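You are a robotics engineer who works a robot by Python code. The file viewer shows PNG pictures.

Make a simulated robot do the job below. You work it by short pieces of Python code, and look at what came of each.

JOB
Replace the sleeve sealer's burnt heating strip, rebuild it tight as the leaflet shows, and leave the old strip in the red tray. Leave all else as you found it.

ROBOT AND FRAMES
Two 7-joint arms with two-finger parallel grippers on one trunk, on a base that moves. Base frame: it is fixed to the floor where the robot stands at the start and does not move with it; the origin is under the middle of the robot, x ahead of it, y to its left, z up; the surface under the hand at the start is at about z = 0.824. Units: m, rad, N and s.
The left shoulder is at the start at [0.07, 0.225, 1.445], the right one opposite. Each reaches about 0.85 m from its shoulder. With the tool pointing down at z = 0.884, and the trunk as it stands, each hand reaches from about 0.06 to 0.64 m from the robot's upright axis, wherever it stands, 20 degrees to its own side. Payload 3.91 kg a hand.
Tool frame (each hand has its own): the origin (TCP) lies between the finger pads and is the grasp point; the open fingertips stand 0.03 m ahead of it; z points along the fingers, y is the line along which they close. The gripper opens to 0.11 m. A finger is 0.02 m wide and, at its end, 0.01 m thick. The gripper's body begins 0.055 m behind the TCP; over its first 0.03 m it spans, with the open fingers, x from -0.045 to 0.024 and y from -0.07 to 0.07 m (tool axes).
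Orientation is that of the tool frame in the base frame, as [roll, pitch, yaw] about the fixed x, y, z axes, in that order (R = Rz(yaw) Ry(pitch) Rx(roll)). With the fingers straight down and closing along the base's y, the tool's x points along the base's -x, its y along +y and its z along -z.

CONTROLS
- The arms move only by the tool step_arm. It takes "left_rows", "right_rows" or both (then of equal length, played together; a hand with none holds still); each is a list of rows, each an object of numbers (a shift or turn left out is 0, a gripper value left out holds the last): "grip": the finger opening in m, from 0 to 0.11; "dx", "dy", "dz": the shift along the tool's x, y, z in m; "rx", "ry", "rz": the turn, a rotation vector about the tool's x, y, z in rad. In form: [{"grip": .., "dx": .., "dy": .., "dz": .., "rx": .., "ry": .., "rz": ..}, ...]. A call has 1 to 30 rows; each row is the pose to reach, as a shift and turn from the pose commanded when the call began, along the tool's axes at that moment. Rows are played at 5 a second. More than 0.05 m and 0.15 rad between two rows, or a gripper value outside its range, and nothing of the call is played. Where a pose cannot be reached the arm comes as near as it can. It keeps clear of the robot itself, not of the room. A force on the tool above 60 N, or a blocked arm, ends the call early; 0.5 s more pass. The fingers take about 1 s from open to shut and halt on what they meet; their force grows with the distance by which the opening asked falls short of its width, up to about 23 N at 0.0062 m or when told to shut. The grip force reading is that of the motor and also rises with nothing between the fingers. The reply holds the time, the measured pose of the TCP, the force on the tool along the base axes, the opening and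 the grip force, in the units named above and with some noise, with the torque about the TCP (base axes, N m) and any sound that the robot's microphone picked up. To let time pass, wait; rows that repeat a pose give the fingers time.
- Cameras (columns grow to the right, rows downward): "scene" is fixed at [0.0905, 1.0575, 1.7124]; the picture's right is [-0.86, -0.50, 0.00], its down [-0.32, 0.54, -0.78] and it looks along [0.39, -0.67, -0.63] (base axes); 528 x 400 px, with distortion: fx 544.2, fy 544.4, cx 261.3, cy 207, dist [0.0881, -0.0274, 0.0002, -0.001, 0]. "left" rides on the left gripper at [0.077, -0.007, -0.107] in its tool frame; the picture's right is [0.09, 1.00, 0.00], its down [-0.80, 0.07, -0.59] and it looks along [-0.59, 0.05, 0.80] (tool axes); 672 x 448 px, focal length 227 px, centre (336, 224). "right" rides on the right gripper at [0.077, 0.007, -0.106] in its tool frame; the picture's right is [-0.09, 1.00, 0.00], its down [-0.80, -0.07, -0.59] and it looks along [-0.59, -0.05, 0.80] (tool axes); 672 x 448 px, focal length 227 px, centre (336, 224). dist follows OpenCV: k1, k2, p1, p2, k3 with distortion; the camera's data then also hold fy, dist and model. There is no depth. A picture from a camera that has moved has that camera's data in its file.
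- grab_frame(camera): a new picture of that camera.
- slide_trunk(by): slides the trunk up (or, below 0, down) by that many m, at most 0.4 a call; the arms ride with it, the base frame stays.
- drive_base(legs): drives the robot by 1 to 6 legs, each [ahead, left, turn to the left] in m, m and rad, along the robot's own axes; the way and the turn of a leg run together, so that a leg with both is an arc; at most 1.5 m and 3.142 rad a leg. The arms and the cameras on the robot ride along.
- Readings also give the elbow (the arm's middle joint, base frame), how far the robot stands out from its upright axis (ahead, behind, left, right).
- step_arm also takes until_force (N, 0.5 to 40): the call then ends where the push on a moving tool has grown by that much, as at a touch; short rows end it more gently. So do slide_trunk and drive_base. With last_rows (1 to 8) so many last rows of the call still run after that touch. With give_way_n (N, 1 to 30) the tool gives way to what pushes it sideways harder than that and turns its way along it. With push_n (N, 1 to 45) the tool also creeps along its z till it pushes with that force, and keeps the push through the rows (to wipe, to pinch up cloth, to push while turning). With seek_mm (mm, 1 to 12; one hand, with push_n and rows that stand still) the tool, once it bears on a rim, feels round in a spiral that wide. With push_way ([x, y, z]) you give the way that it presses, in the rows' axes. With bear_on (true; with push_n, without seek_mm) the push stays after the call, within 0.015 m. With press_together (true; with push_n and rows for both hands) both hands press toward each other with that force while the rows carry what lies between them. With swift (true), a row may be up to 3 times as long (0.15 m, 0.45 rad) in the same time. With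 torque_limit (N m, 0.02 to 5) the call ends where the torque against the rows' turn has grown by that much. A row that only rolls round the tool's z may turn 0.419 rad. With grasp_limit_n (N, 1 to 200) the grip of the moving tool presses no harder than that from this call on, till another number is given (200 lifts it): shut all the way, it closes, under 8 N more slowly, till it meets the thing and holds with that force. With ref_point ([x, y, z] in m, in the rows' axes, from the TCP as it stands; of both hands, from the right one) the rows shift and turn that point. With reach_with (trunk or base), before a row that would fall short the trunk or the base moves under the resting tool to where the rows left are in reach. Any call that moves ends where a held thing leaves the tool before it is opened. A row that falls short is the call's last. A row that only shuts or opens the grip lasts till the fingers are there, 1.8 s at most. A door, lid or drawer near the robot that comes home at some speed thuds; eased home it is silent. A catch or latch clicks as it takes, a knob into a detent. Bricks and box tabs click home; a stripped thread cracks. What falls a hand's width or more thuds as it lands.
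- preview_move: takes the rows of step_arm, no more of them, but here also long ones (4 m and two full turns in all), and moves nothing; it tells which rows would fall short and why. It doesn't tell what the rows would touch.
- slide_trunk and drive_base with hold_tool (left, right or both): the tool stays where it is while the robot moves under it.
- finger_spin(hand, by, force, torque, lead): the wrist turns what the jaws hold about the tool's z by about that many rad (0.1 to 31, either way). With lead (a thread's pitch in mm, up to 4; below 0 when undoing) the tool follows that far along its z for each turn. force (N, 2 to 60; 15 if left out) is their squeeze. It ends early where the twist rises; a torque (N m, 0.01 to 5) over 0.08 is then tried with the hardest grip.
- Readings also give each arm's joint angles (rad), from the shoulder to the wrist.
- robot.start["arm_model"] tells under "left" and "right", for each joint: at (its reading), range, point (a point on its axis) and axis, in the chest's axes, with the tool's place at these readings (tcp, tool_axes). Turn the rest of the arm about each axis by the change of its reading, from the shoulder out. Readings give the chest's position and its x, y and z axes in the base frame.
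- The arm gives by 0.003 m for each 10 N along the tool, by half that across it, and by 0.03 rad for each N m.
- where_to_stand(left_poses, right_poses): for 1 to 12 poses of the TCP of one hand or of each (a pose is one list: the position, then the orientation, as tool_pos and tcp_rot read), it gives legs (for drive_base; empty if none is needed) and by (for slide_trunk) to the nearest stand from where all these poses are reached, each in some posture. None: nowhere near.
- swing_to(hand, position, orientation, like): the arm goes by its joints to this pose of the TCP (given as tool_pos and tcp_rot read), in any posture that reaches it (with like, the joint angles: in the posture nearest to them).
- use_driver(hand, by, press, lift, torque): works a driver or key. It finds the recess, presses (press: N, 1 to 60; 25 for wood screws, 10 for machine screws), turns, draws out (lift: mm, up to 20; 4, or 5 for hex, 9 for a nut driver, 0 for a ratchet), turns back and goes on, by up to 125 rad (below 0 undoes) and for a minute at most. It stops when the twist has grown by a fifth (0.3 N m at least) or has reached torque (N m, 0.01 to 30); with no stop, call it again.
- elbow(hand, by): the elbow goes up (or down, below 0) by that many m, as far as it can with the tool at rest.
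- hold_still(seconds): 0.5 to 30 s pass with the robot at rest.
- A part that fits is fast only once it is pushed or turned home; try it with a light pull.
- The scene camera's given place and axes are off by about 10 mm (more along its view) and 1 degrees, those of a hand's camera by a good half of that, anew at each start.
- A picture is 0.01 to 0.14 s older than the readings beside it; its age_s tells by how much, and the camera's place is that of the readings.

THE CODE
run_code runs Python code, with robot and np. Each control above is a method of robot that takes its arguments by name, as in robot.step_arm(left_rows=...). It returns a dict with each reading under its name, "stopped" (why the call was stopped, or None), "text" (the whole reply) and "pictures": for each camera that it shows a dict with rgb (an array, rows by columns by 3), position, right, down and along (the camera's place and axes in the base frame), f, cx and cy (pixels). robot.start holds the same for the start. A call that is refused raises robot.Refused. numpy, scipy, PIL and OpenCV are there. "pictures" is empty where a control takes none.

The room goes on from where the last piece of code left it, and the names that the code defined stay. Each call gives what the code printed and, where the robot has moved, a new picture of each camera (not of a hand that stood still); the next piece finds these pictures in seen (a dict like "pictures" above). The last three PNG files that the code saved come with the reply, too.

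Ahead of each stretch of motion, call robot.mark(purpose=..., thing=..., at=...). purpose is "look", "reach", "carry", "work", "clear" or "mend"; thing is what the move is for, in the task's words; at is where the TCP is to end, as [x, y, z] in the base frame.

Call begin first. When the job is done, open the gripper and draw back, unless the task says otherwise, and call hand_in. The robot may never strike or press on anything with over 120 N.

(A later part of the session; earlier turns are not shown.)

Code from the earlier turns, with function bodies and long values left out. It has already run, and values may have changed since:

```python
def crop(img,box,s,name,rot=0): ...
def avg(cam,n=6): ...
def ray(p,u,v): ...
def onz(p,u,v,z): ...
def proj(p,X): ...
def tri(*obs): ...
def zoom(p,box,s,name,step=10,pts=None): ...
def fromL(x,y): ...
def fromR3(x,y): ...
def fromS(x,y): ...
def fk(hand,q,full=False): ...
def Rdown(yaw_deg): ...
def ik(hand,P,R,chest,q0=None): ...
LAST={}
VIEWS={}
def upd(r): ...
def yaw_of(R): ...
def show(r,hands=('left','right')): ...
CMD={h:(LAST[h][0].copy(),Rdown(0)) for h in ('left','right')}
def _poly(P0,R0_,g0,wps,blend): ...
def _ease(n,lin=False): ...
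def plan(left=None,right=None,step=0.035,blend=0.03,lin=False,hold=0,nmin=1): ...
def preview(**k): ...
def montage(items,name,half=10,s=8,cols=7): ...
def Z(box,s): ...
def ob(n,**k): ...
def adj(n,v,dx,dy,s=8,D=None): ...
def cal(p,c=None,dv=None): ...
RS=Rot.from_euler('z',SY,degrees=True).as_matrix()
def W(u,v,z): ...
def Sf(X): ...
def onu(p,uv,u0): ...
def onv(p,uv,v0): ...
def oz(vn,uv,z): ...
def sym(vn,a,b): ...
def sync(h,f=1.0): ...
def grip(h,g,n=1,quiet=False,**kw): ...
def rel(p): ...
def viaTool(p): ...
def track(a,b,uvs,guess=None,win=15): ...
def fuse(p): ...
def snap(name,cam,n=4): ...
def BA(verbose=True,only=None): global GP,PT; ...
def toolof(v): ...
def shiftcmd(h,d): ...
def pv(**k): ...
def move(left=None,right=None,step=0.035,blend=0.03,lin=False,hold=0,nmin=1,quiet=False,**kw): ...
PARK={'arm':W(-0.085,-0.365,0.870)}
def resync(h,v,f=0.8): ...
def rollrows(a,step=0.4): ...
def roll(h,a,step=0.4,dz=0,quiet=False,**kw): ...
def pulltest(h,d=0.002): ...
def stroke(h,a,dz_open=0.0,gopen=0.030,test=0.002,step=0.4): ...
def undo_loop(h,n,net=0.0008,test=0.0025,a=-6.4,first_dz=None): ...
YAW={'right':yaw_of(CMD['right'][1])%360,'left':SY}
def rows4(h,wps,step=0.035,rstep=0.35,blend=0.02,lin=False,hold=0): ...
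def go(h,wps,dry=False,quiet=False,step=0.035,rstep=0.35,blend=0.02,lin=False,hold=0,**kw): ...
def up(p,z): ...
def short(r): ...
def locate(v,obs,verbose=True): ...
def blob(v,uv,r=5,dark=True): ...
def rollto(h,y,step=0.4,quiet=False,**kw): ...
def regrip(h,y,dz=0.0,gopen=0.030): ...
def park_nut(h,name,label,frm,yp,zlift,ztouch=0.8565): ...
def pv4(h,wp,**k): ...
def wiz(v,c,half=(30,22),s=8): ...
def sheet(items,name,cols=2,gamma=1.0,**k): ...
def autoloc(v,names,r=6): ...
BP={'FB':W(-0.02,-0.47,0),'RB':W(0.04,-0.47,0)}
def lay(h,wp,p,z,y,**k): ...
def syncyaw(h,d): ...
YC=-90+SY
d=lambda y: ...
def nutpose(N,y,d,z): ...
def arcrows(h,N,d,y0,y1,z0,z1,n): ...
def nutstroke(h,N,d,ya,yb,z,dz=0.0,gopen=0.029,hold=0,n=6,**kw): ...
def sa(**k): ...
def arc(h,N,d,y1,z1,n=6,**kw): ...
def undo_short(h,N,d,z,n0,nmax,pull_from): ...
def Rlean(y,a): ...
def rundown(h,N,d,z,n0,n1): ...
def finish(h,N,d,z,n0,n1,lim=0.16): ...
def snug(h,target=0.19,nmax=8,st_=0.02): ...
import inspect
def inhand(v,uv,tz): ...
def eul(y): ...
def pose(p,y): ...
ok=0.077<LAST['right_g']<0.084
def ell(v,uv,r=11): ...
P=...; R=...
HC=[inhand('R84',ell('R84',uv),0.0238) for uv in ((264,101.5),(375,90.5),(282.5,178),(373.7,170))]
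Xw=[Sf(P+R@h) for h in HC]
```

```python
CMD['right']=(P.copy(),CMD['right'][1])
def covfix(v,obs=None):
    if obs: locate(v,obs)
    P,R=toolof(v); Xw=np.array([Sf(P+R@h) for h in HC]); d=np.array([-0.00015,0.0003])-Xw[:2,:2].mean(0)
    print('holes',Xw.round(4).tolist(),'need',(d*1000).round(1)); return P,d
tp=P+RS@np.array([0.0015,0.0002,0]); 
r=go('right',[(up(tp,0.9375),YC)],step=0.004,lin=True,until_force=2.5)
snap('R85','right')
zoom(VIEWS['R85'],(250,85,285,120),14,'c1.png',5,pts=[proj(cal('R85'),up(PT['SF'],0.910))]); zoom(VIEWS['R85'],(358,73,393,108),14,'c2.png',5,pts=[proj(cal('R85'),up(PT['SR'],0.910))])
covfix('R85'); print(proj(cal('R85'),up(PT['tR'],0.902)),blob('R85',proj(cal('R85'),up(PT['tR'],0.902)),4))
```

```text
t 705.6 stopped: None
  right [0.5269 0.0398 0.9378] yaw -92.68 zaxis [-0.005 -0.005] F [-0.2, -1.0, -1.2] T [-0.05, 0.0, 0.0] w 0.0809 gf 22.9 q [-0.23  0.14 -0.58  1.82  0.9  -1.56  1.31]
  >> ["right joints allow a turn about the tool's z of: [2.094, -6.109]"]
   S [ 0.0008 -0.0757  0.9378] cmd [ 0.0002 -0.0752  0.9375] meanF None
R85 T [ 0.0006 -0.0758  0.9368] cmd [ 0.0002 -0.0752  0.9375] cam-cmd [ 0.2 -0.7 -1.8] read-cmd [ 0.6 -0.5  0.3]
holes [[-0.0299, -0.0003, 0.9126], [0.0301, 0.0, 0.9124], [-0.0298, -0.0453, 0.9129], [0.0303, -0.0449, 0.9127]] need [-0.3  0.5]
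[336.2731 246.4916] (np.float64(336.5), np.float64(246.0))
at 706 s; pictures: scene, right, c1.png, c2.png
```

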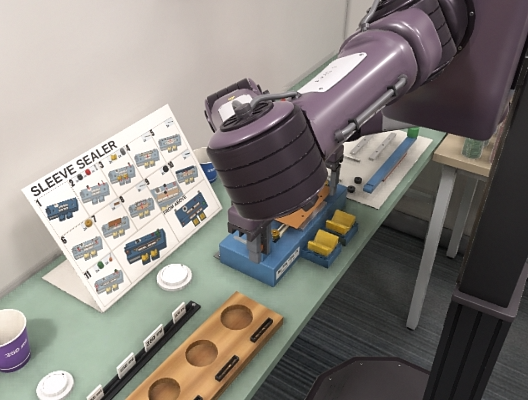

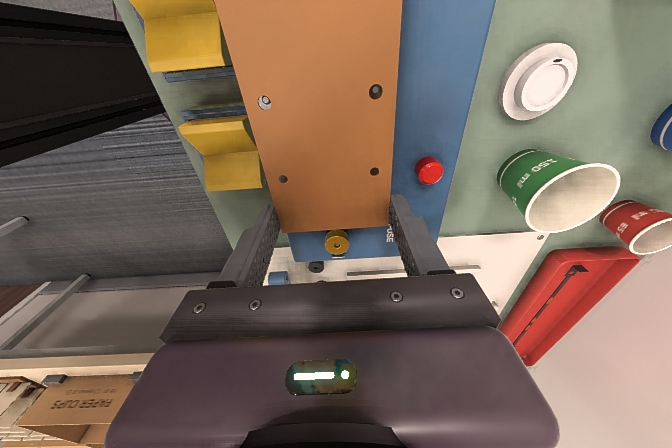

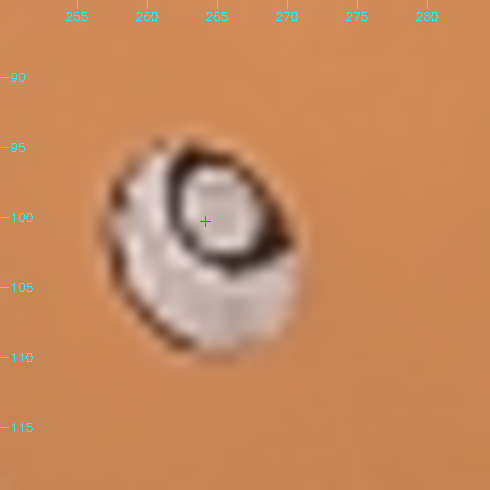

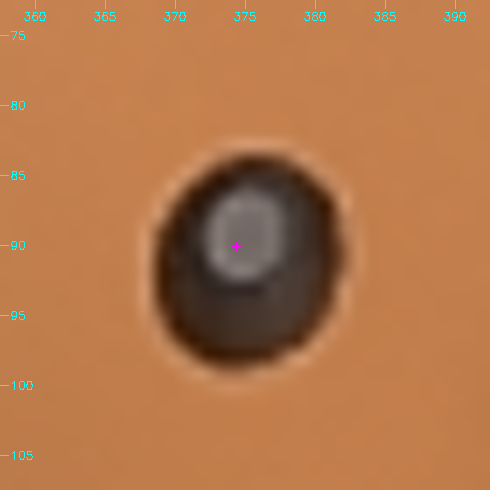

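```python
P,d=covfix('R85',[(up(PT['SR'],0.910),(375.0,89.2)),(up(PT['SF'],0.910),(265.3,99.5)),(up(PT['tR'],0.902),(336.4,246.0))])
c=CMD['right'][0]+RS@np.r_[d,0]
r=go('right',[(up(c,0.9355),YC),(up(c,0.909),YC)],step=0.003,blend=0.001,lin=True,until_force=3)
snap('R86','right'); zoom(VIEWS['R86'],(230,50,420,280),4,'c1.png',20); zoom(VIEWS['R35'],(230,50,420,280),4,'c2.png',20)
```

```text
R85 located [ 0.0003 -0.0761  0.9373] yaw -92.64 z [-0.0041 -0.0059] res [ 0.1  0.1 -0.3 -0.   0.3 -0.1]
holes [[-0.0303, -0.0006, 0.9131], [0.0297, -0.0002, 0.9129], [-0.0302, -0.0456, 0.9134], [0.0299, -0.0451, 0.9132]] need [0.2 0.7]
t 708.0 stopped: stopped in row 9 (right hand): the force on the tool changed by as much as was asked; the commanded pose now lies on the row's line, as far along as the tool got
  right [0.5281 0.0403 0.9175] yaw -92.63 zaxis [-0.005 -0.009] F [-0.2, 0.6, 0.4] T [-0.03, 0.03, 0.01] w 0.0809 gf 22.9 q [-0.25  0.07 -0.52  1.76  0.87 -1.48  1.26]
  >> ["right joints allow a turn about the tool's z of: [1.222, -6.283]", "stopped in row 9 (right hand): the force on the tool changed by as much as was asked; the commanded pose now lies on the row's line, as far along as the tool got"]
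   S [ 0.002  -0.0751  0.9175] cmd [ 0.0004 -0.0745  0.9175] meanF None
R86 T [ 0.0016 -0.075   0.9167] cmd [ 0.0004 -0.0745  0.9175] cam-cmd [ 0.8 -0.5 -1.6] read-cmd [ 1.6 -0.7 -0. ]
at 708 s; pictures: scene, right, c1.png, c2.png
```

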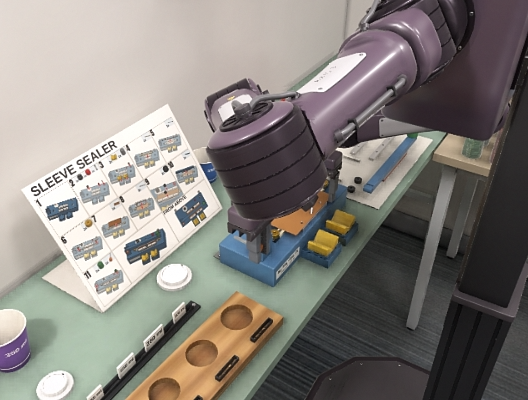

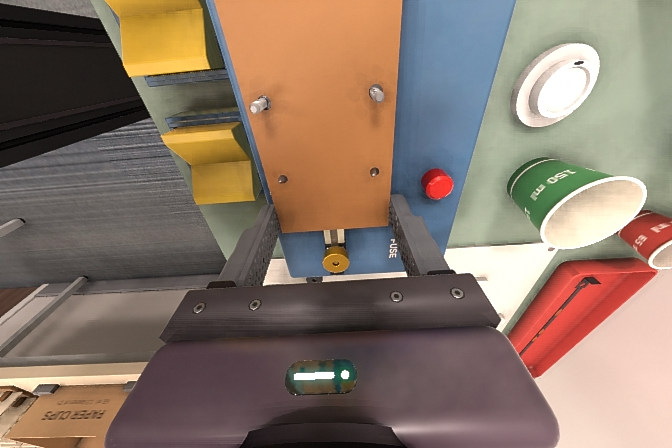

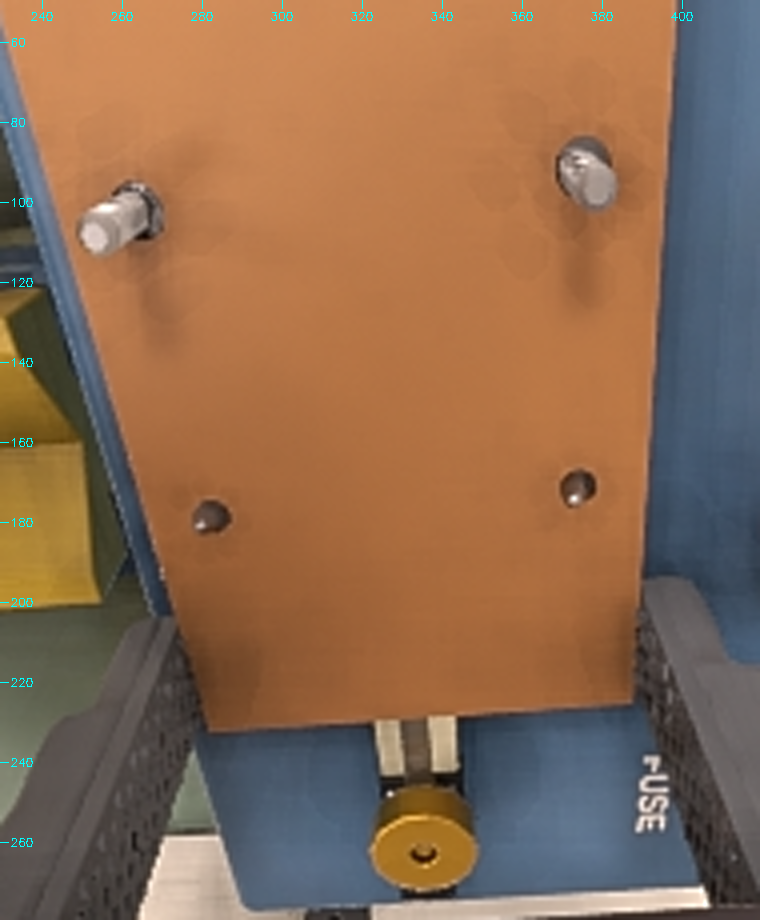

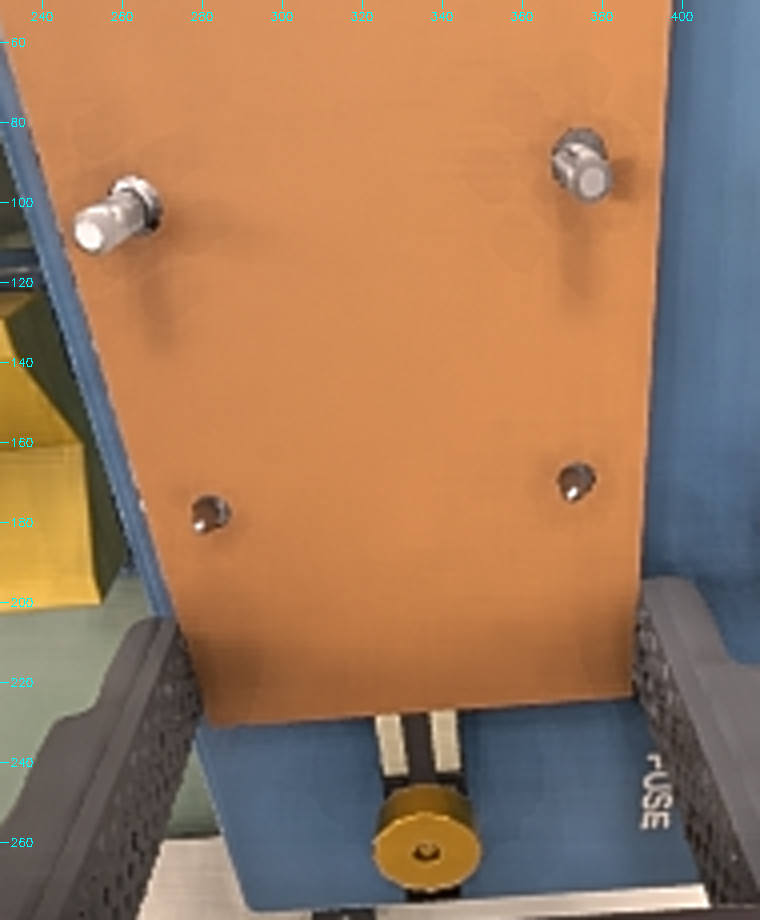

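```python
robot.mark(purpose='clear',thing='cover',at=list(map(float,up(CMD['right'][0],0.955))))
r=grip('right',0.094,quiet=True)
snap('R87','right')
resync('right','R87',0.7)
p0=CMD['right'][0].copy(); pb=PARK['FB']
robot.mark(purpose='reach',thing='front bar',at=list(map(float,up(pb,0.8573))))
wp=[(up(p0,0.957),YC,0.094),(W(-0.005,-0.25,0.955),YC,0.06),(W(-0.0166,-0.44,0.93),YC,0.028),(up(pb,0.91),YC),(up(pb,0.888),YC)]
print(pv4('right',wp))
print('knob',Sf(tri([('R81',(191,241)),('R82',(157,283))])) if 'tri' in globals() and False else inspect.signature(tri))
r=go('right',wp)
if r is not None:
    snap('R88','right'); zoom(VIEWS['R88'],(280,90,440,290),5,'c1.png',10)
```

```text
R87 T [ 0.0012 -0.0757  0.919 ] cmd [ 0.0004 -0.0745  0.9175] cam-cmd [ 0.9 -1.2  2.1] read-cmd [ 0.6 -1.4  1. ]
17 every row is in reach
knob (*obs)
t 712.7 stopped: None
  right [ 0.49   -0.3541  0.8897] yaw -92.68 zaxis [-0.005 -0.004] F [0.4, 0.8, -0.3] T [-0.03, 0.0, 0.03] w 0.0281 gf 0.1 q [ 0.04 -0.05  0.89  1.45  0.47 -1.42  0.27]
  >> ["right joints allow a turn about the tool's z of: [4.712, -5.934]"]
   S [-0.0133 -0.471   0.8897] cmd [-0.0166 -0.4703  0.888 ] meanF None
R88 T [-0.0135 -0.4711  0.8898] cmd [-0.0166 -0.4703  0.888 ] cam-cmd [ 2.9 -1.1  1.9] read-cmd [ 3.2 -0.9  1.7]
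at 713 s; pictures: scene, right, c1.png
```

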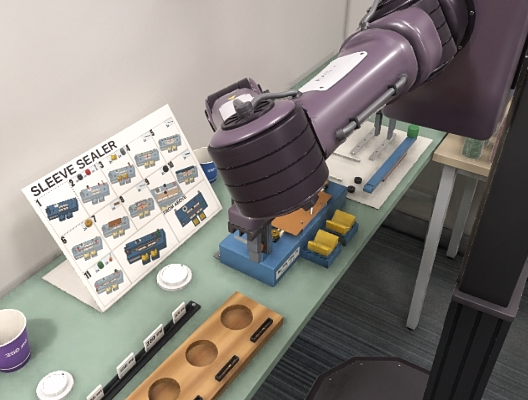

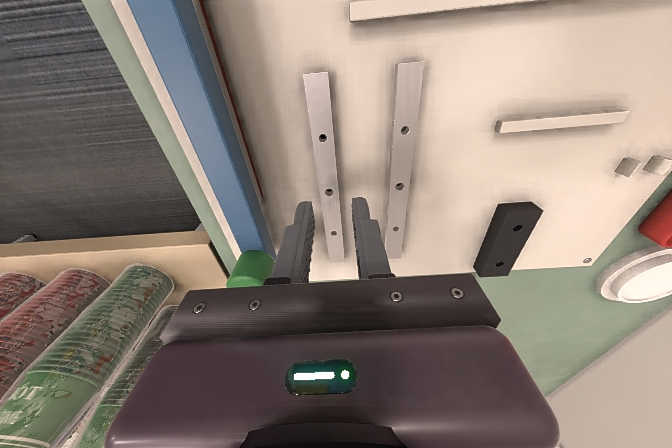

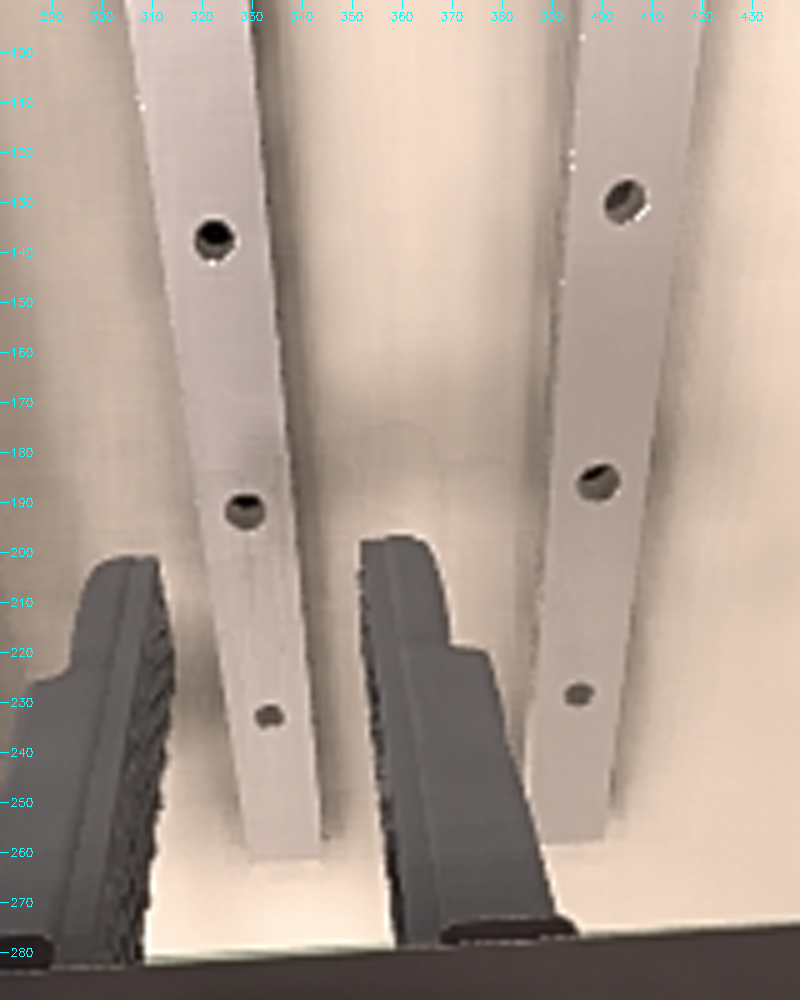

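```python
zt=0.8345
for nm,uvs in (('FB',((322.3,137.3),(328.6,191.6),(333.3,232.7))),('RB',((404.5,129.7),(399,185.8),(395.3,228.3)))):
    X=np.array([oz('R88',uv,zt) for uv in uvs]); print(nm,X.round(4).tolist(),'len',np.linalg.norm(X[0]-X[2]).round(4),'ang',np.degrees(np.arctan2(-(X[0,0]-X[2,0]),X[0,1]-X[2,1])).round(2))
    BP[nm+'2']=X
print('knob',Sf(tri(('R81',(191,241)),('R82',(157,283)))) if True else 0)
print(yaw_of(toolof('R88')[1]),YAW['right'])
```

```text
FB [[-0.0171, -0.4251, 0.8345], [-0.0171, -0.4696, 0.8345], [-0.0171, -0.5141, 0.8345]] len 0.089 ang 0.02
RB [[0.0417, -0.4247, 0.8345], [0.0415, -0.469, 0.8345], [0.0418, -0.5136, 0.8345]] len 0.0889 ang 0.01
Traceback (most recent call last):
  File "code127", line 5, in <module>
    print('knob',Sf(tri(('R81',(191,241)),('R82',(157,283)))) if True else 0)
                    ~~~^^^^^^^^^^^^^^^^^^^^^^^^^^^^^^^^^^^^^
  File "code3", line 24, in tri
    for p,u,v in obs:
        ^^^^^
ValueError: not enough values to unpack (expected 3, got 2)
at 713 s; pictures: none, as the robot has not moved
```

```python
k=tri((cal('R81'),191,241),(cal('R82'),157,283)); print('knob',k, Sf(k[0] if isinstance(k,tuple) else k))
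resync('right','R88',0.9); syncyaw('right',0.5)
tp=W(-0.0171,-0.470,0.8575)
r=go('right',[(up(tp,0.874),YC),(tp,YC)],step=0.011,blend=0.005,until_force=5)
snap('R89','right'); zoom(VIEWS['R89'],(280,110,400,290),5,'c1.png',10)
```

```text
knob (array([ 0.4245, -0.3878,  0.8995]), [0.9, 0.9]) [-0.0768 -0.5084  0.8995]
t 714.6 stopped: None
  right [ 0.4856 -0.351   0.8594] yaw -93.37 zaxis [-0.005 -0.005] F [-0.5, -0.8, -0.1] T [0.0, 0.03, 0.01] w 0.0281 gf 0.1 q [ 0.08 -0.06  0.94  1.35  0.43 -1.32  0.27]
  >> ["right joints allow a turn about the tool's z of: [4.712, -5.934]"]
   S [-0.0179 -0.4682  0.8594] cmd [-0.0171 -0.47    0.8575] meanF None
R89 T [-0.0179 -0.4691  0.8584] cmd [-0.0171 -0.47    0.8575] cam-cmd [-0.8  0.  -0. ] read-cmd [-0.7  1.9  1.9]
at 715 s; pictures: scene, right, c1.png
```

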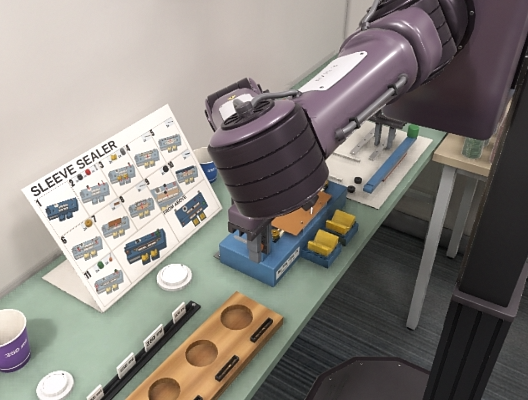

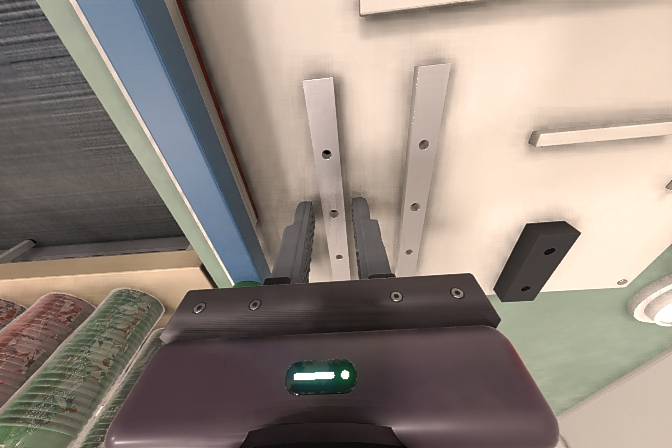

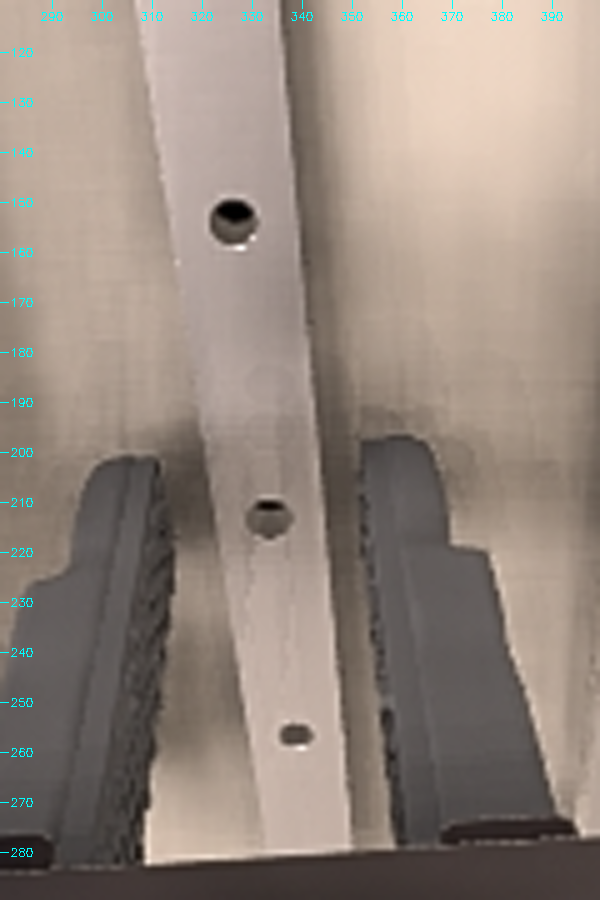

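```python
r=grip('right',0.0)
resync('right','R89',0.7)
if 0.013<LAST['right_g']<0.018:
    hb=W(-0.0303,0.0008,0.9228)
    robot.mark(purpose='carry',thing='front bar',at=list(map(float,hb)))
    p0=CMD['right'][0].copy()
    wp=[(up(p0,0.915),YC),(W(-0.012,-0.40,0.955),YC),(W(-0.028,-0.05,0.963),YC),(up(hb,0.962),YC),(up(hb,0.948),YC)]
    print(pv4('right',wp,step=0.033))
    r=go('right',wp,step=0.033,blend=0.025)
    if r is not None:
        snap('R90','right'); zoom(VIEWS['R90'],(270,110,420,290),5,'c1.png',10,pts=[proj(cal('R90'),up(PT[n],0.910)) for n in ('SF','SR')])
```

```text
t 715.4 stopped: None
  right [ 0.4858 -0.3512  0.8591] yaw -93.37 zaxis [-0.005 -0.005] F [-1.1, 1.0, -0.2] T [0.01, 0.0, 0.0] w 0.0157 gf 22.0 q [ 0.08 -0.06  0.94  1.35  0.43 -1.32  0.27]
  >> ["right joints allow a turn about the tool's z of: [4.712, -5.934]"]
20 every row is in reach
t 719.8 stopped: None
  right [0.5019 0.1198 0.9441] yaw -93.43 zaxis [-0.009 -0.005] F [0.5, 0.7, -0.9] T [-0.02, 0.01, -0.02] w 0.0157 gf 23.0 q [-0.11  0.17 -0.89  1.78  0.94 -1.6   1.59]
  >> ["right joints allow a turn about the tool's z of: [1.745, -6.283]"]
   S [-0.0287  0.0028  0.9441] cmd [-0.0303  0.0008  0.948 ] meanF None
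R90 T [-0.029   0.0019  0.9443] cmd [-0.0303  0.0008  0.948 ] cam-cmd [ 1.1  0.3 -3.6] read-cmd [ 1.7  1.9 -3.9]
at 720 s; pictures: scene, right, c1.png
```

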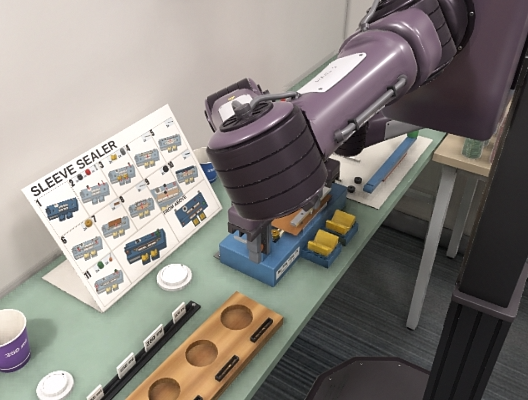

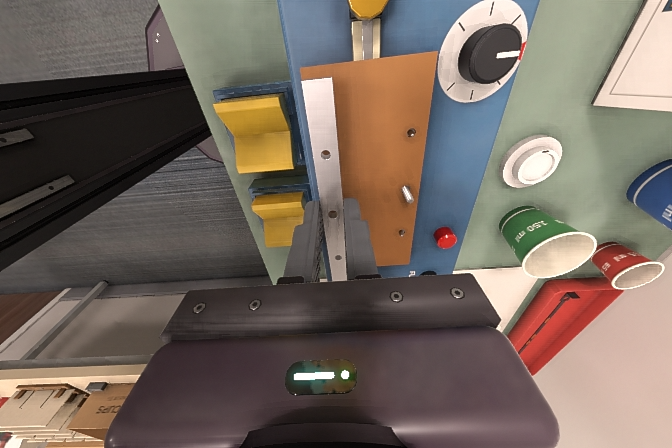

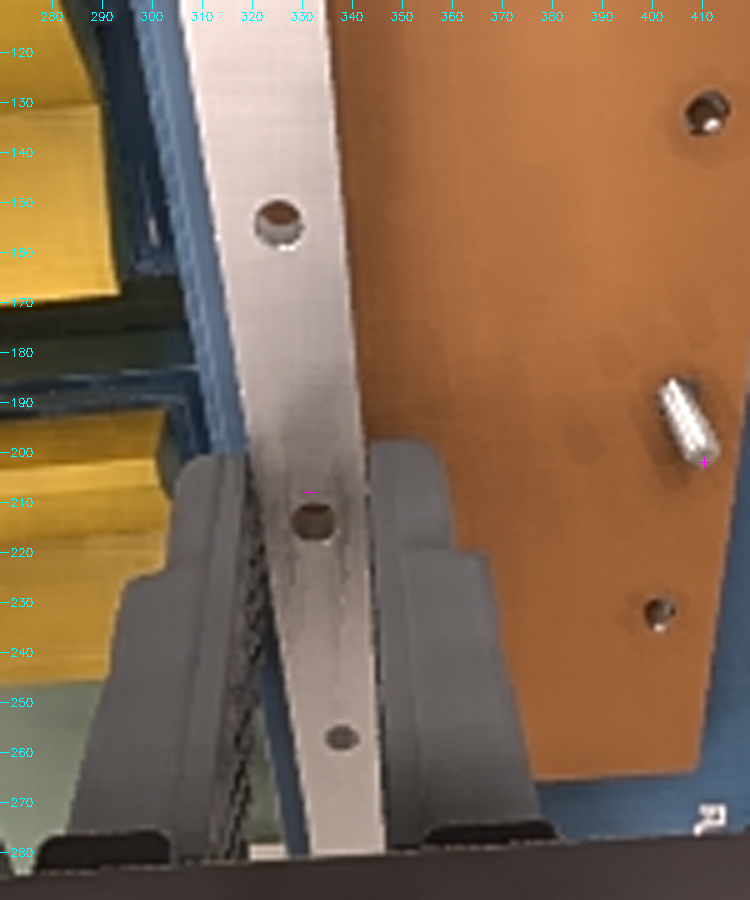

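```python
for k in ('RHL','RHR','FHL','FHR','cRL','cFL','cRR','cFR','red'): print(k,Sf(PT[k]),proj(cal('R90'),PT[k]))
v='R90'
zoom(VIEWS[v],(392,120,427,242),8,'c1.png',5,pts=[proj(cal(v),up(PT['SR'],z)) for z in (0.891,0.910)]+[proj(cal(v),up(PT[n],0.8915)) for n in ('RHL','RHR')])
H=[blob(v,uv,7) for uv in ((325.5,154),(332.3,214),(337.8,257))]; print(H)
for tz in (0.022,0.024,0.026):
    X=[inhand(v,h,tz) for h in ((325.4,154.3),(332.4,213.9),(337.9,257.1))]; print(tz,np.round(X,4).tolist(),np.linalg.norm(X[0]-X[2]).round(4))
```

```text
RHL [0.0299 0.0454 0.8998] [413.1083 137.1093]
RHR [ 0.03   -0.0447  0.9   ] [402.4751 238.3645]
FHL [-0.0303  0.0452  0.8996] [324.8694 145.5522]
FHR [-0.0302 -0.045   0.8998] [336.8551 242.9555]
cRL [0.0408 0.0901 0.8911] [436.4411  52.7527]
cFL [-0.0417  0.0901  0.8903] [297.9167  68.5196]
cRR [ 0.0408 -0.0901  0.8907] [407.3027 264.4319]
cFR [-0.0415 -0.0901  0.8907] [330.2888 269.1853]
red [ 0.0748 -0.0597  0.8927] [446.3989 241.9759]
[(np.float64(326.10869565217394), np.float64(153.8695652173913)), (np.float64(332.34615384615387), np.float64(214.03846153846155)), (np.float64(337.9230769230769), np.float64(257.15384615384613))]
0.022 [[0.0451, 0.0003, 0.022], [0.0012, 0.0001, 0.022], [-0.0425, 0.0003, 0.022]] 0.0876
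0.024 [[0.0444, 0.0001, 0.024], [-0.0001, -0.0001, 0.024], [-0.0445, 0.0001, 0.024]] 0.0889
0.026 [[0.0437, -0.0, 0.026], [-0.0014, -0.0002, 0.026], [-0.0464, -0.0, 0.026]] 0.0902
at 720 s; pictures: c1.png
```

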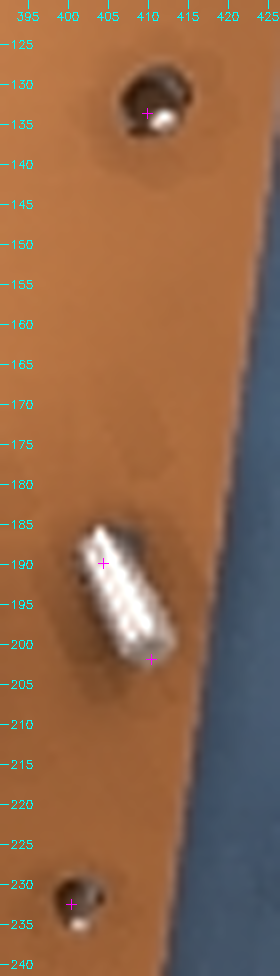

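```python
P,R=locate(v,[(up(PT['RHL'],0.8907),(410.9,132.0)),(up(PT['SR'],0.910),(410.5,200.8)),(up(PT['RHR'],0.8907),(401.3,232.0)),('cRL',(437.0,52.0)),('cRR',(408.7,263.4))])
HB=[inhand(v,h,0.0257) for h in ((325.4,154.3),(332.4,213.9),(337.9,257.1))]
Xw=np.array([Sf(P+R@h) for h in HB]); print(Xw.round(4))
print('cmd',Sf(CMD['right'][0]))
```

```text
R90 located [-0.0297  0.0017  0.9449] yaw -93.52 z [-0.0086 -0.0058] res [-0.4  0.5  0.8  0.2 -0.3 -0.8  0.2 -0.2 -0.6  0.3]
[[-0.0298  0.0453  0.9189]
 [-0.0301  0.0003  0.9192]
 [-0.0301 -0.0446  0.9195]]
cmd [-0.0303  0.0008  0.948 ]
at 720 s; pictures: none, as the robot has not moved
```

```python
CMD['right']=(P.copy(),CMD['right'][1])
c=P+RS@np.array([-0.0002,0,0])
r=go('right',[(up(c,0.918),YC)],step=0.003,lin=True,until_force=4)
snap('R91','right'); zoom(VIEWS['R91'],(270,110,430,290),5,'c1.png',10); zoom(VIEWS['R25'],(270,110,430,290),5,'c2.png',10)
```

```text
t 722.1 stopped: stopped in row 9 (right hand): the force on the tool changed by as much as was asked; the commanded pose now lies on the row's line, as far along as the tool got
  right [0.5033 0.1189 0.9259] yaw -93.32 zaxis [-0.011 -0.006] F [-1.1, 0.5, -0.7] T [0.0, 0.03, 0.06] w 0.0157 gf 22.7 q [-0.15  0.12 -0.83  1.73  0.92 -1.53  1.55]
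  >> ["right joints allow a turn about the tool's z of: [1.92, -6.283]", "stopped in row 9 (right hand): the force on the tool changed by as much as was asked; the commanded pose now lies on the row's line, as far along as the tool got"]
   S [-0.0273  0.002   0.9259] cmd [-0.0299  0.0017  0.9259] meanF None
R91 T [-0.0283  0.0016  0.9253] cmd [-0.0299  0.0017  0.9259] cam-cmd [ 0.5 -0.5 -1.2] read-cmd [ 2.6  0.1 -0. ]
at 722 s; pictures: scene, right, c1.png, c2.png
```

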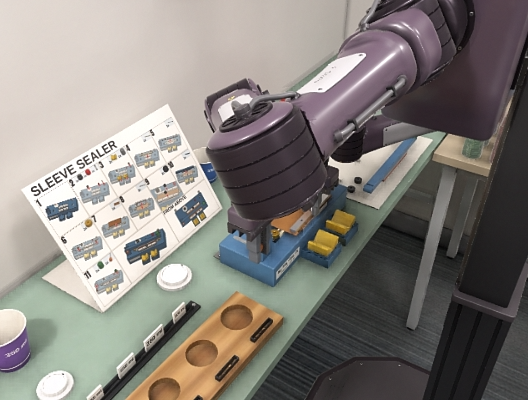

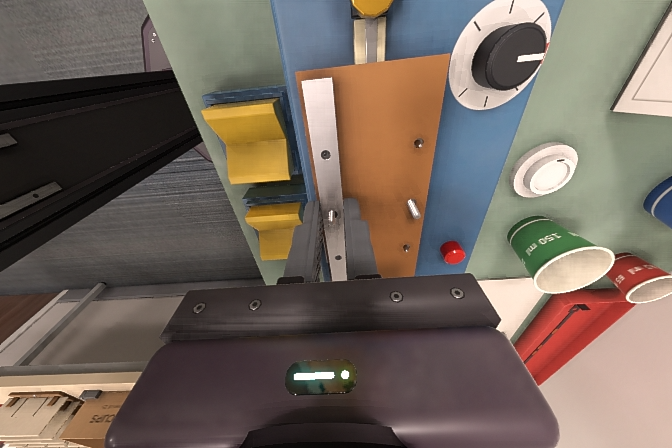

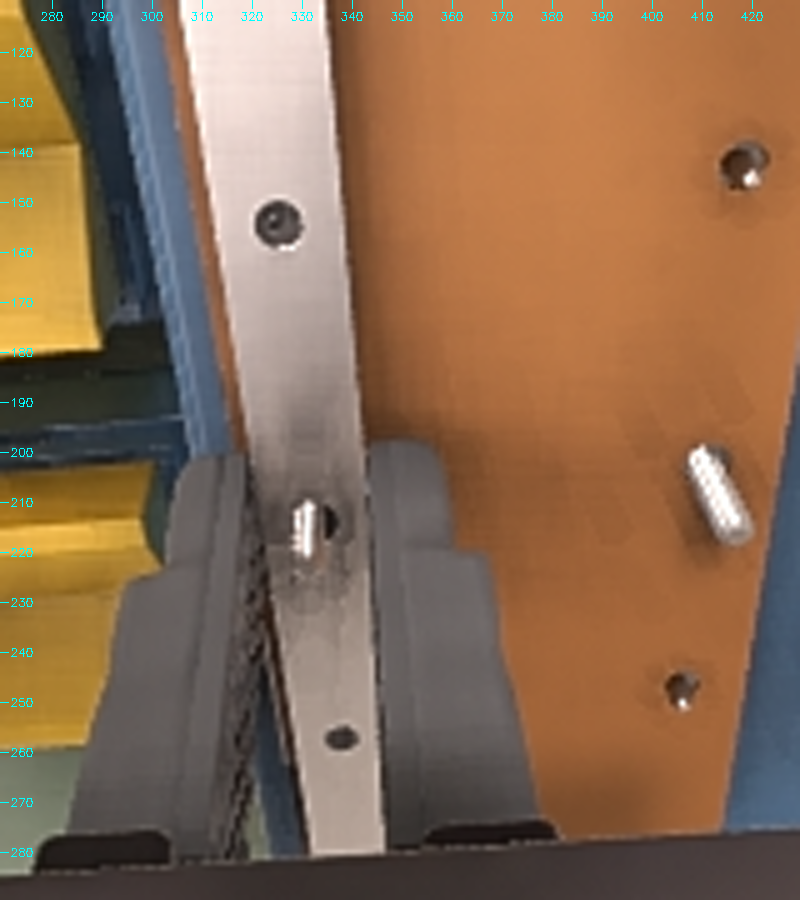

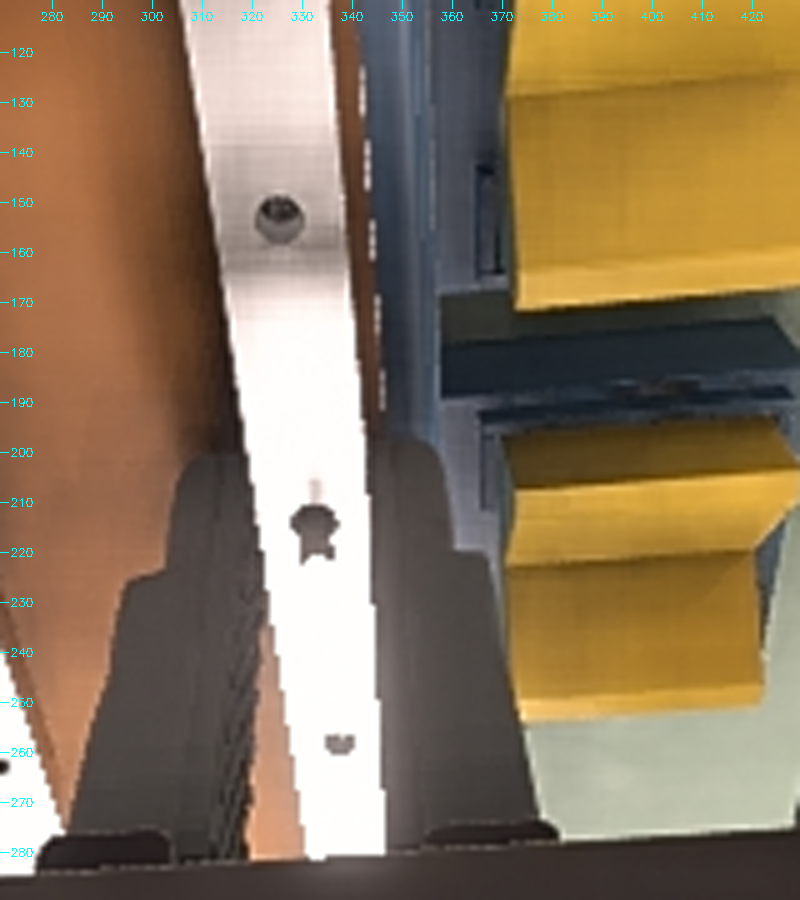

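```python
robot.mark(purpose='clear',thing='front bar',at=list(map(float,up(CMD['right'][0],0.955))))
r=grip('right',0.027,quiet=True)
snap('R92','right'); resync('right','R92',0.7)
p0=CMD['right'][0].copy(); pb=W(0.0420,-0.4695,0.8575)
robot.mark(purpose='reach',thing='rear bar',at=list(map(float,pb)))
wp=[(up(p0,0.957),YC),(W(0.0,-0.2,0.957),YC),(W(0.04,-0.44,0.93),YC),(up(pb,0.91),YC),(up(pb,0.885),YC)]
print(pv4('right',wp))
r=go('right',wp)
zoom(VIEWS['R92'],(270,110,430,290),5,'c2.png',10)
if r is not None:
    snap('R93','right'); zoom(VIEWS['R93'],(280,90,440,290),5,'c1.png',10,pts=[proj(cal('R93'),W(*x)) for x in BP['RB2']])
```

```text
R92 T [-0.0277  0.001   0.9274] cmd [-0.0299  0.0017  0.9259] cam-cmd [ 1.5 -1.8  0.9] read-cmd [2.7 0.1 2.1]
19 every row is in reach
t 727.4 stopped: None
  right [ 0.5448 -0.3557  0.8874] yaw -93.37 zaxis [-0.004 -0.005] F [-0.4, -1.2, -0.2] T [-0.04, 0.0, -0.01] w 0.0266 gf 0.1 q [ 0.13  0.03  0.79  1.31  0.45 -1.4   0.39]
  >> ["right joints allow a turn about the tool's z of: [4.712, -5.934]"]
   S [ 0.0415 -0.4695  0.8874] cmd [ 0.042  -0.4695  0.885 ] meanF None
R93 T [ 0.0408 -0.4702  0.8872] cmd [ 0.042  -0.4695  0.885 ] cam-cmd [-1.9 -1.3  2. ] read-cmd [-0.5  0.1  2.4]
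at 727 s; pictures: scene, right, c2.png, c1.png
```

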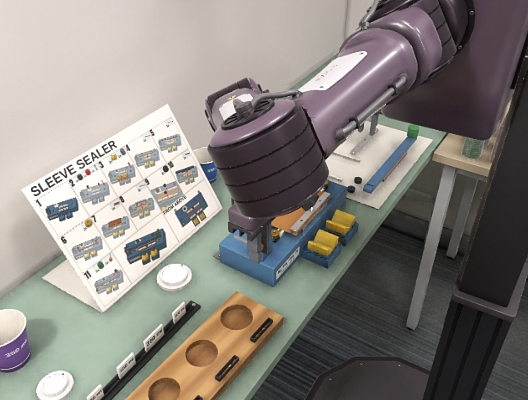

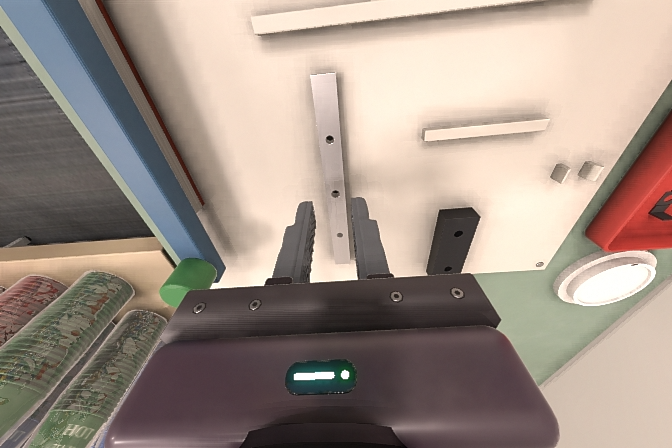

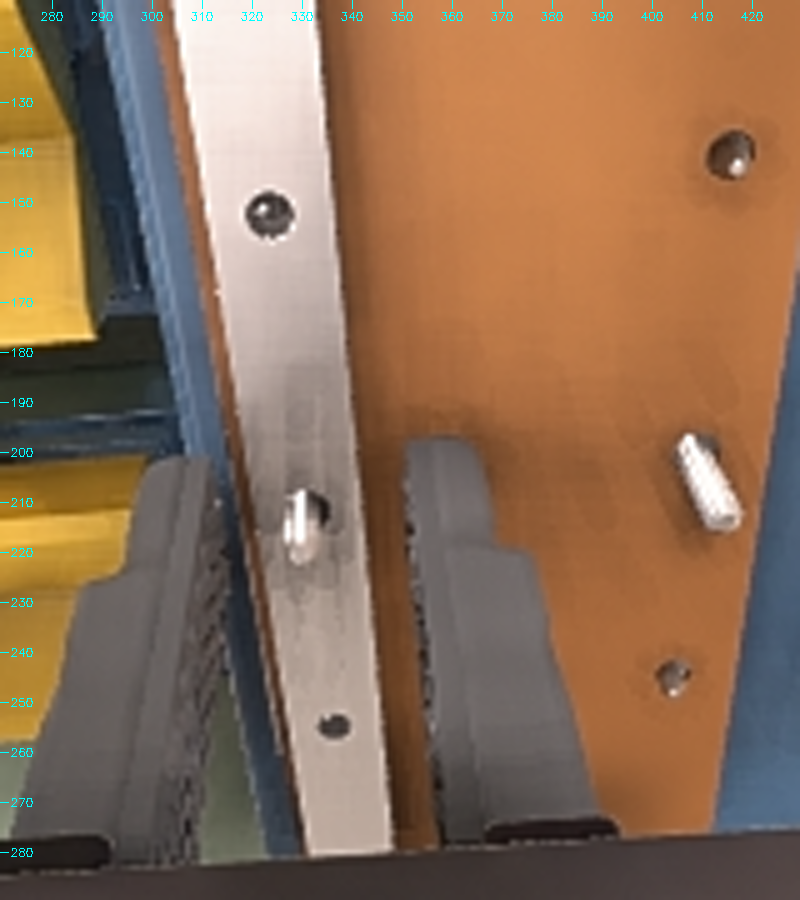

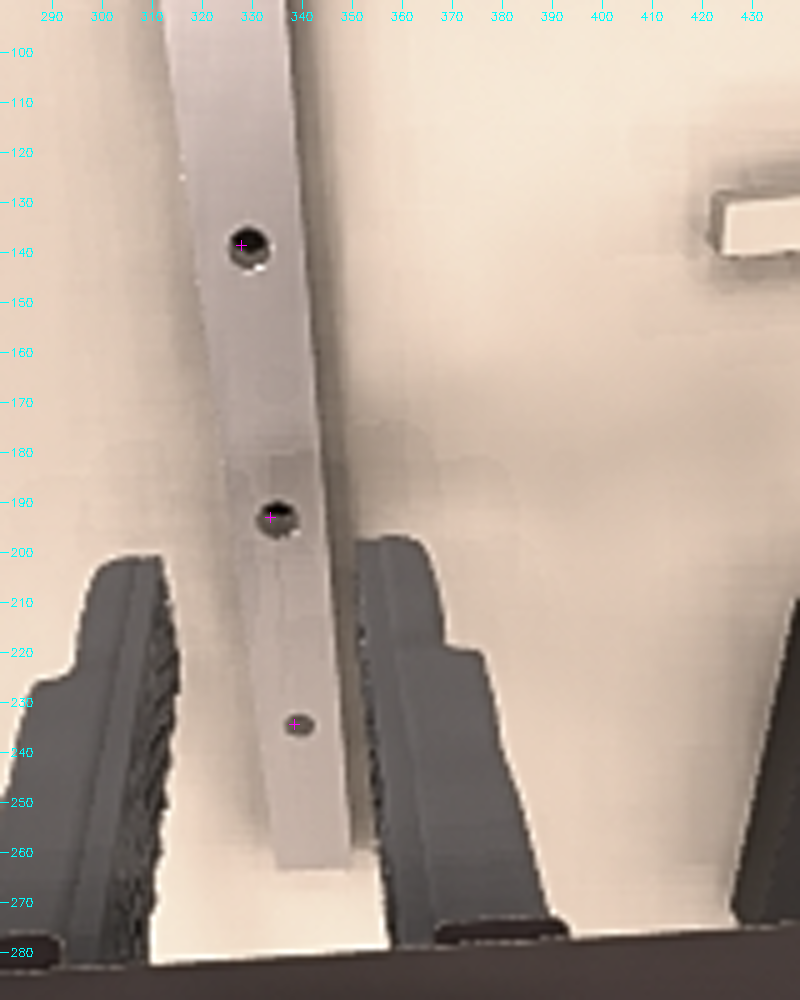

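```python
X=np.array([oz('R93',uv,0.8335) for uv in ((329.3,139),(335,193.5),(339.5,234.5))]); print(X.round(4))
resync('right','R93',0.9)
tp=W(X[:,0].mean(),X[1,1],0.8578)
r=go('right',[(up(tp,0.873),YC),(tp,YC)],step=0.011,blend=0.005,until_force=5)
snap('R94','right'); zoom(VIEWS['R94'],(280,110,400,290),5,'c1.png',10)
```

```text
[[ 0.0427 -0.4254  0.8335]
 [ 0.0426 -0.4701  0.8335]
 [ 0.0427 -0.5148  0.8335]]
t 728.9 stopped: None
  right [ 0.5441 -0.3561  0.8583] yaw -93.37 zaxis [-0.004 -0.005] F [0.3, -1.4, -0.7] T [0.0, 0.02, -0.01] w 0.0266 gf 0.0 q [ 0.17  0.04  0.84  1.2   0.42 -1.31  0.39]
  >> ["right joints allow a turn about the tool's z of: [4.538, -5.934]"]
   S [ 0.0408 -0.4699  0.8583] cmd [ 0.0427 -0.4701  0.8578] meanF None
R94 T [ 0.041  -0.4707  0.858 ] cmd [ 0.0427 -0.4701  0.8578] cam-cmd [-1.5 -1.2 -0. ] read-cmd [-1.8  0.3  0.5]
at 729 s; pictures: scene, right, c1.png
```

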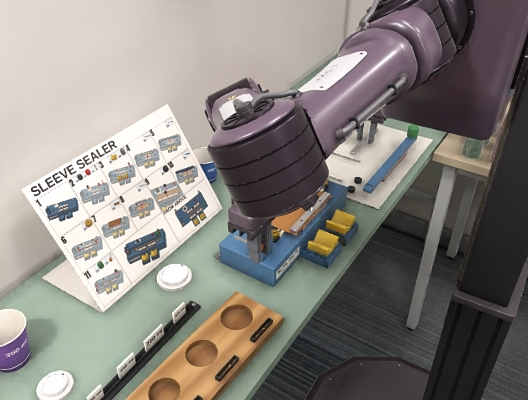

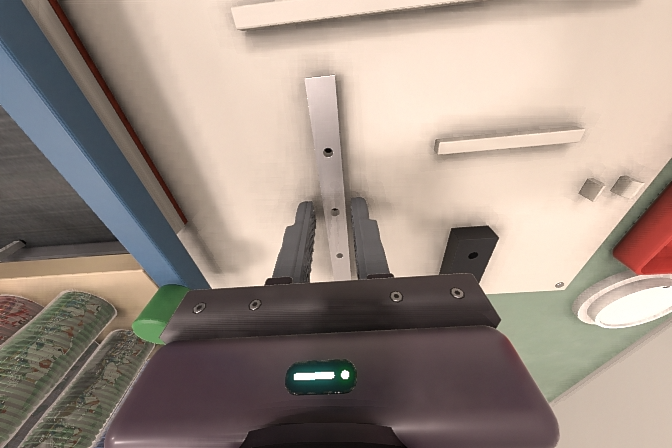

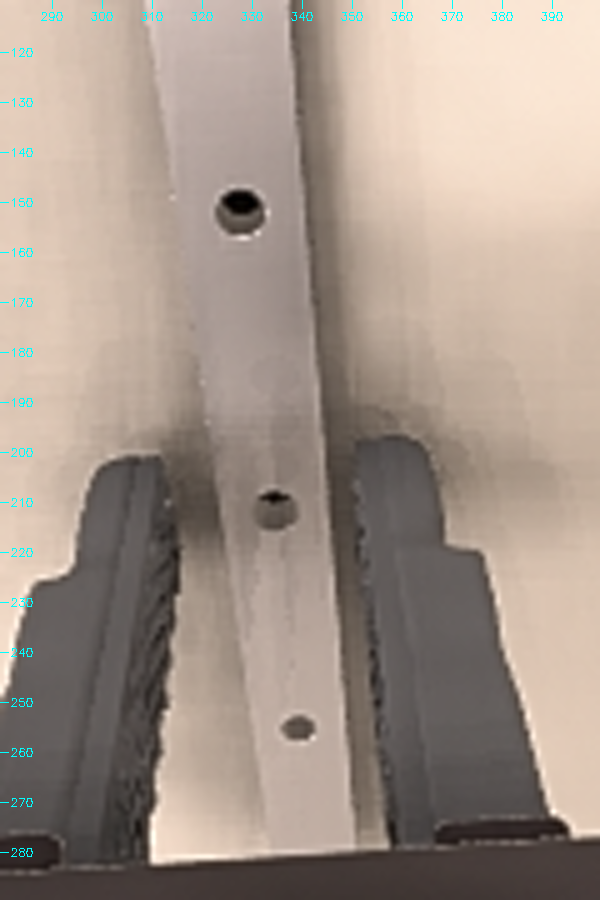

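```python
r=grip('right',0.0)
resync('right','R94',0.7)
if 0.013<LAST['right_g']<0.018:
    hb=W(0.030,0.0,0.9245)
    robot.mark(purpose='carry',thing='rear bar',at=list(map(float,hb)))
    p0=CMD['right'][0].copy()
    wp=[(up(p0,0.915),YC),(W(0.04,-0.40,0.957),YC),(W(0.031,-0.05,0.965),YC),(up(hb,0.964),YC),(up(hb,0.951),YC)]
    print(pv4('right',wp,step=0.033))
    r=go('right',wp,step=0.033,blend=0.025)
    if r is not None:
        v='R95'; snap(v,'right'); zoom(VIEWS[v],(230,110,380,290),5,'c1.png',10,pts=[proj(cal(v),up(PT[n],0.910)) for n in ('SF','SR')]+[proj(cal(v),PT[n]) for n in ('FHL','FHR')])
        for k in ('FHL','FHR','cRL','cFL','cRR','cFR','red'): print(k,proj(cal(v),PT[k]))
```

```text
t 729.7 stopped: None
  right [ 0.5459 -0.3565  0.8581] yaw -93.37 zaxis [-0.004 -0.005] F [0.4, 0.8, -0.5] T [0.05, -0.01, -0.02] w 0.0158 gf 23.3 q [ 0.17  0.04  0.84  1.19  0.42 -1.31  0.39]
  >> ["right joints allow a turn about the tool's z of: [4.538, -5.934]"]
20 every row is in reach
t 734.7 stopped: None
  right [0.5635 0.1156 0.9502] yaw -93.37 zaxis [-0.004 -0.005] F [-0.5, 0.1, -0.3] T [0.01, -0.01, 0.01] w 0.0158 gf 22.9 q [-0.    0.07 -0.77  1.66  0.9  -1.63  1.5 ]
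  >> ["right joints allow a turn about the tool's z of: [1.92, -6.283]"]
   S [0.033  0.0021 0.9502] cmd [0.03  0.    0.951] meanF None
R95 T [0.0326 0.0021 0.9499] cmd [0.03  0.    0.951] cam-cmd [ 2.3  1.9 -1.5] read-cmd [ 3.1  1.9 -0.8]
FHL [241.0953 151.2452]
FHR [273.0459 243.7626]
cRL [332.0403  64.8421]
cFL [204.9409  79.1449]
cRR [348.8754 264.366 ]
cFR [275.3679 269.1266]
red [381.001  242.6262]
at 735 s; pictures: scene, right, c1.png
```

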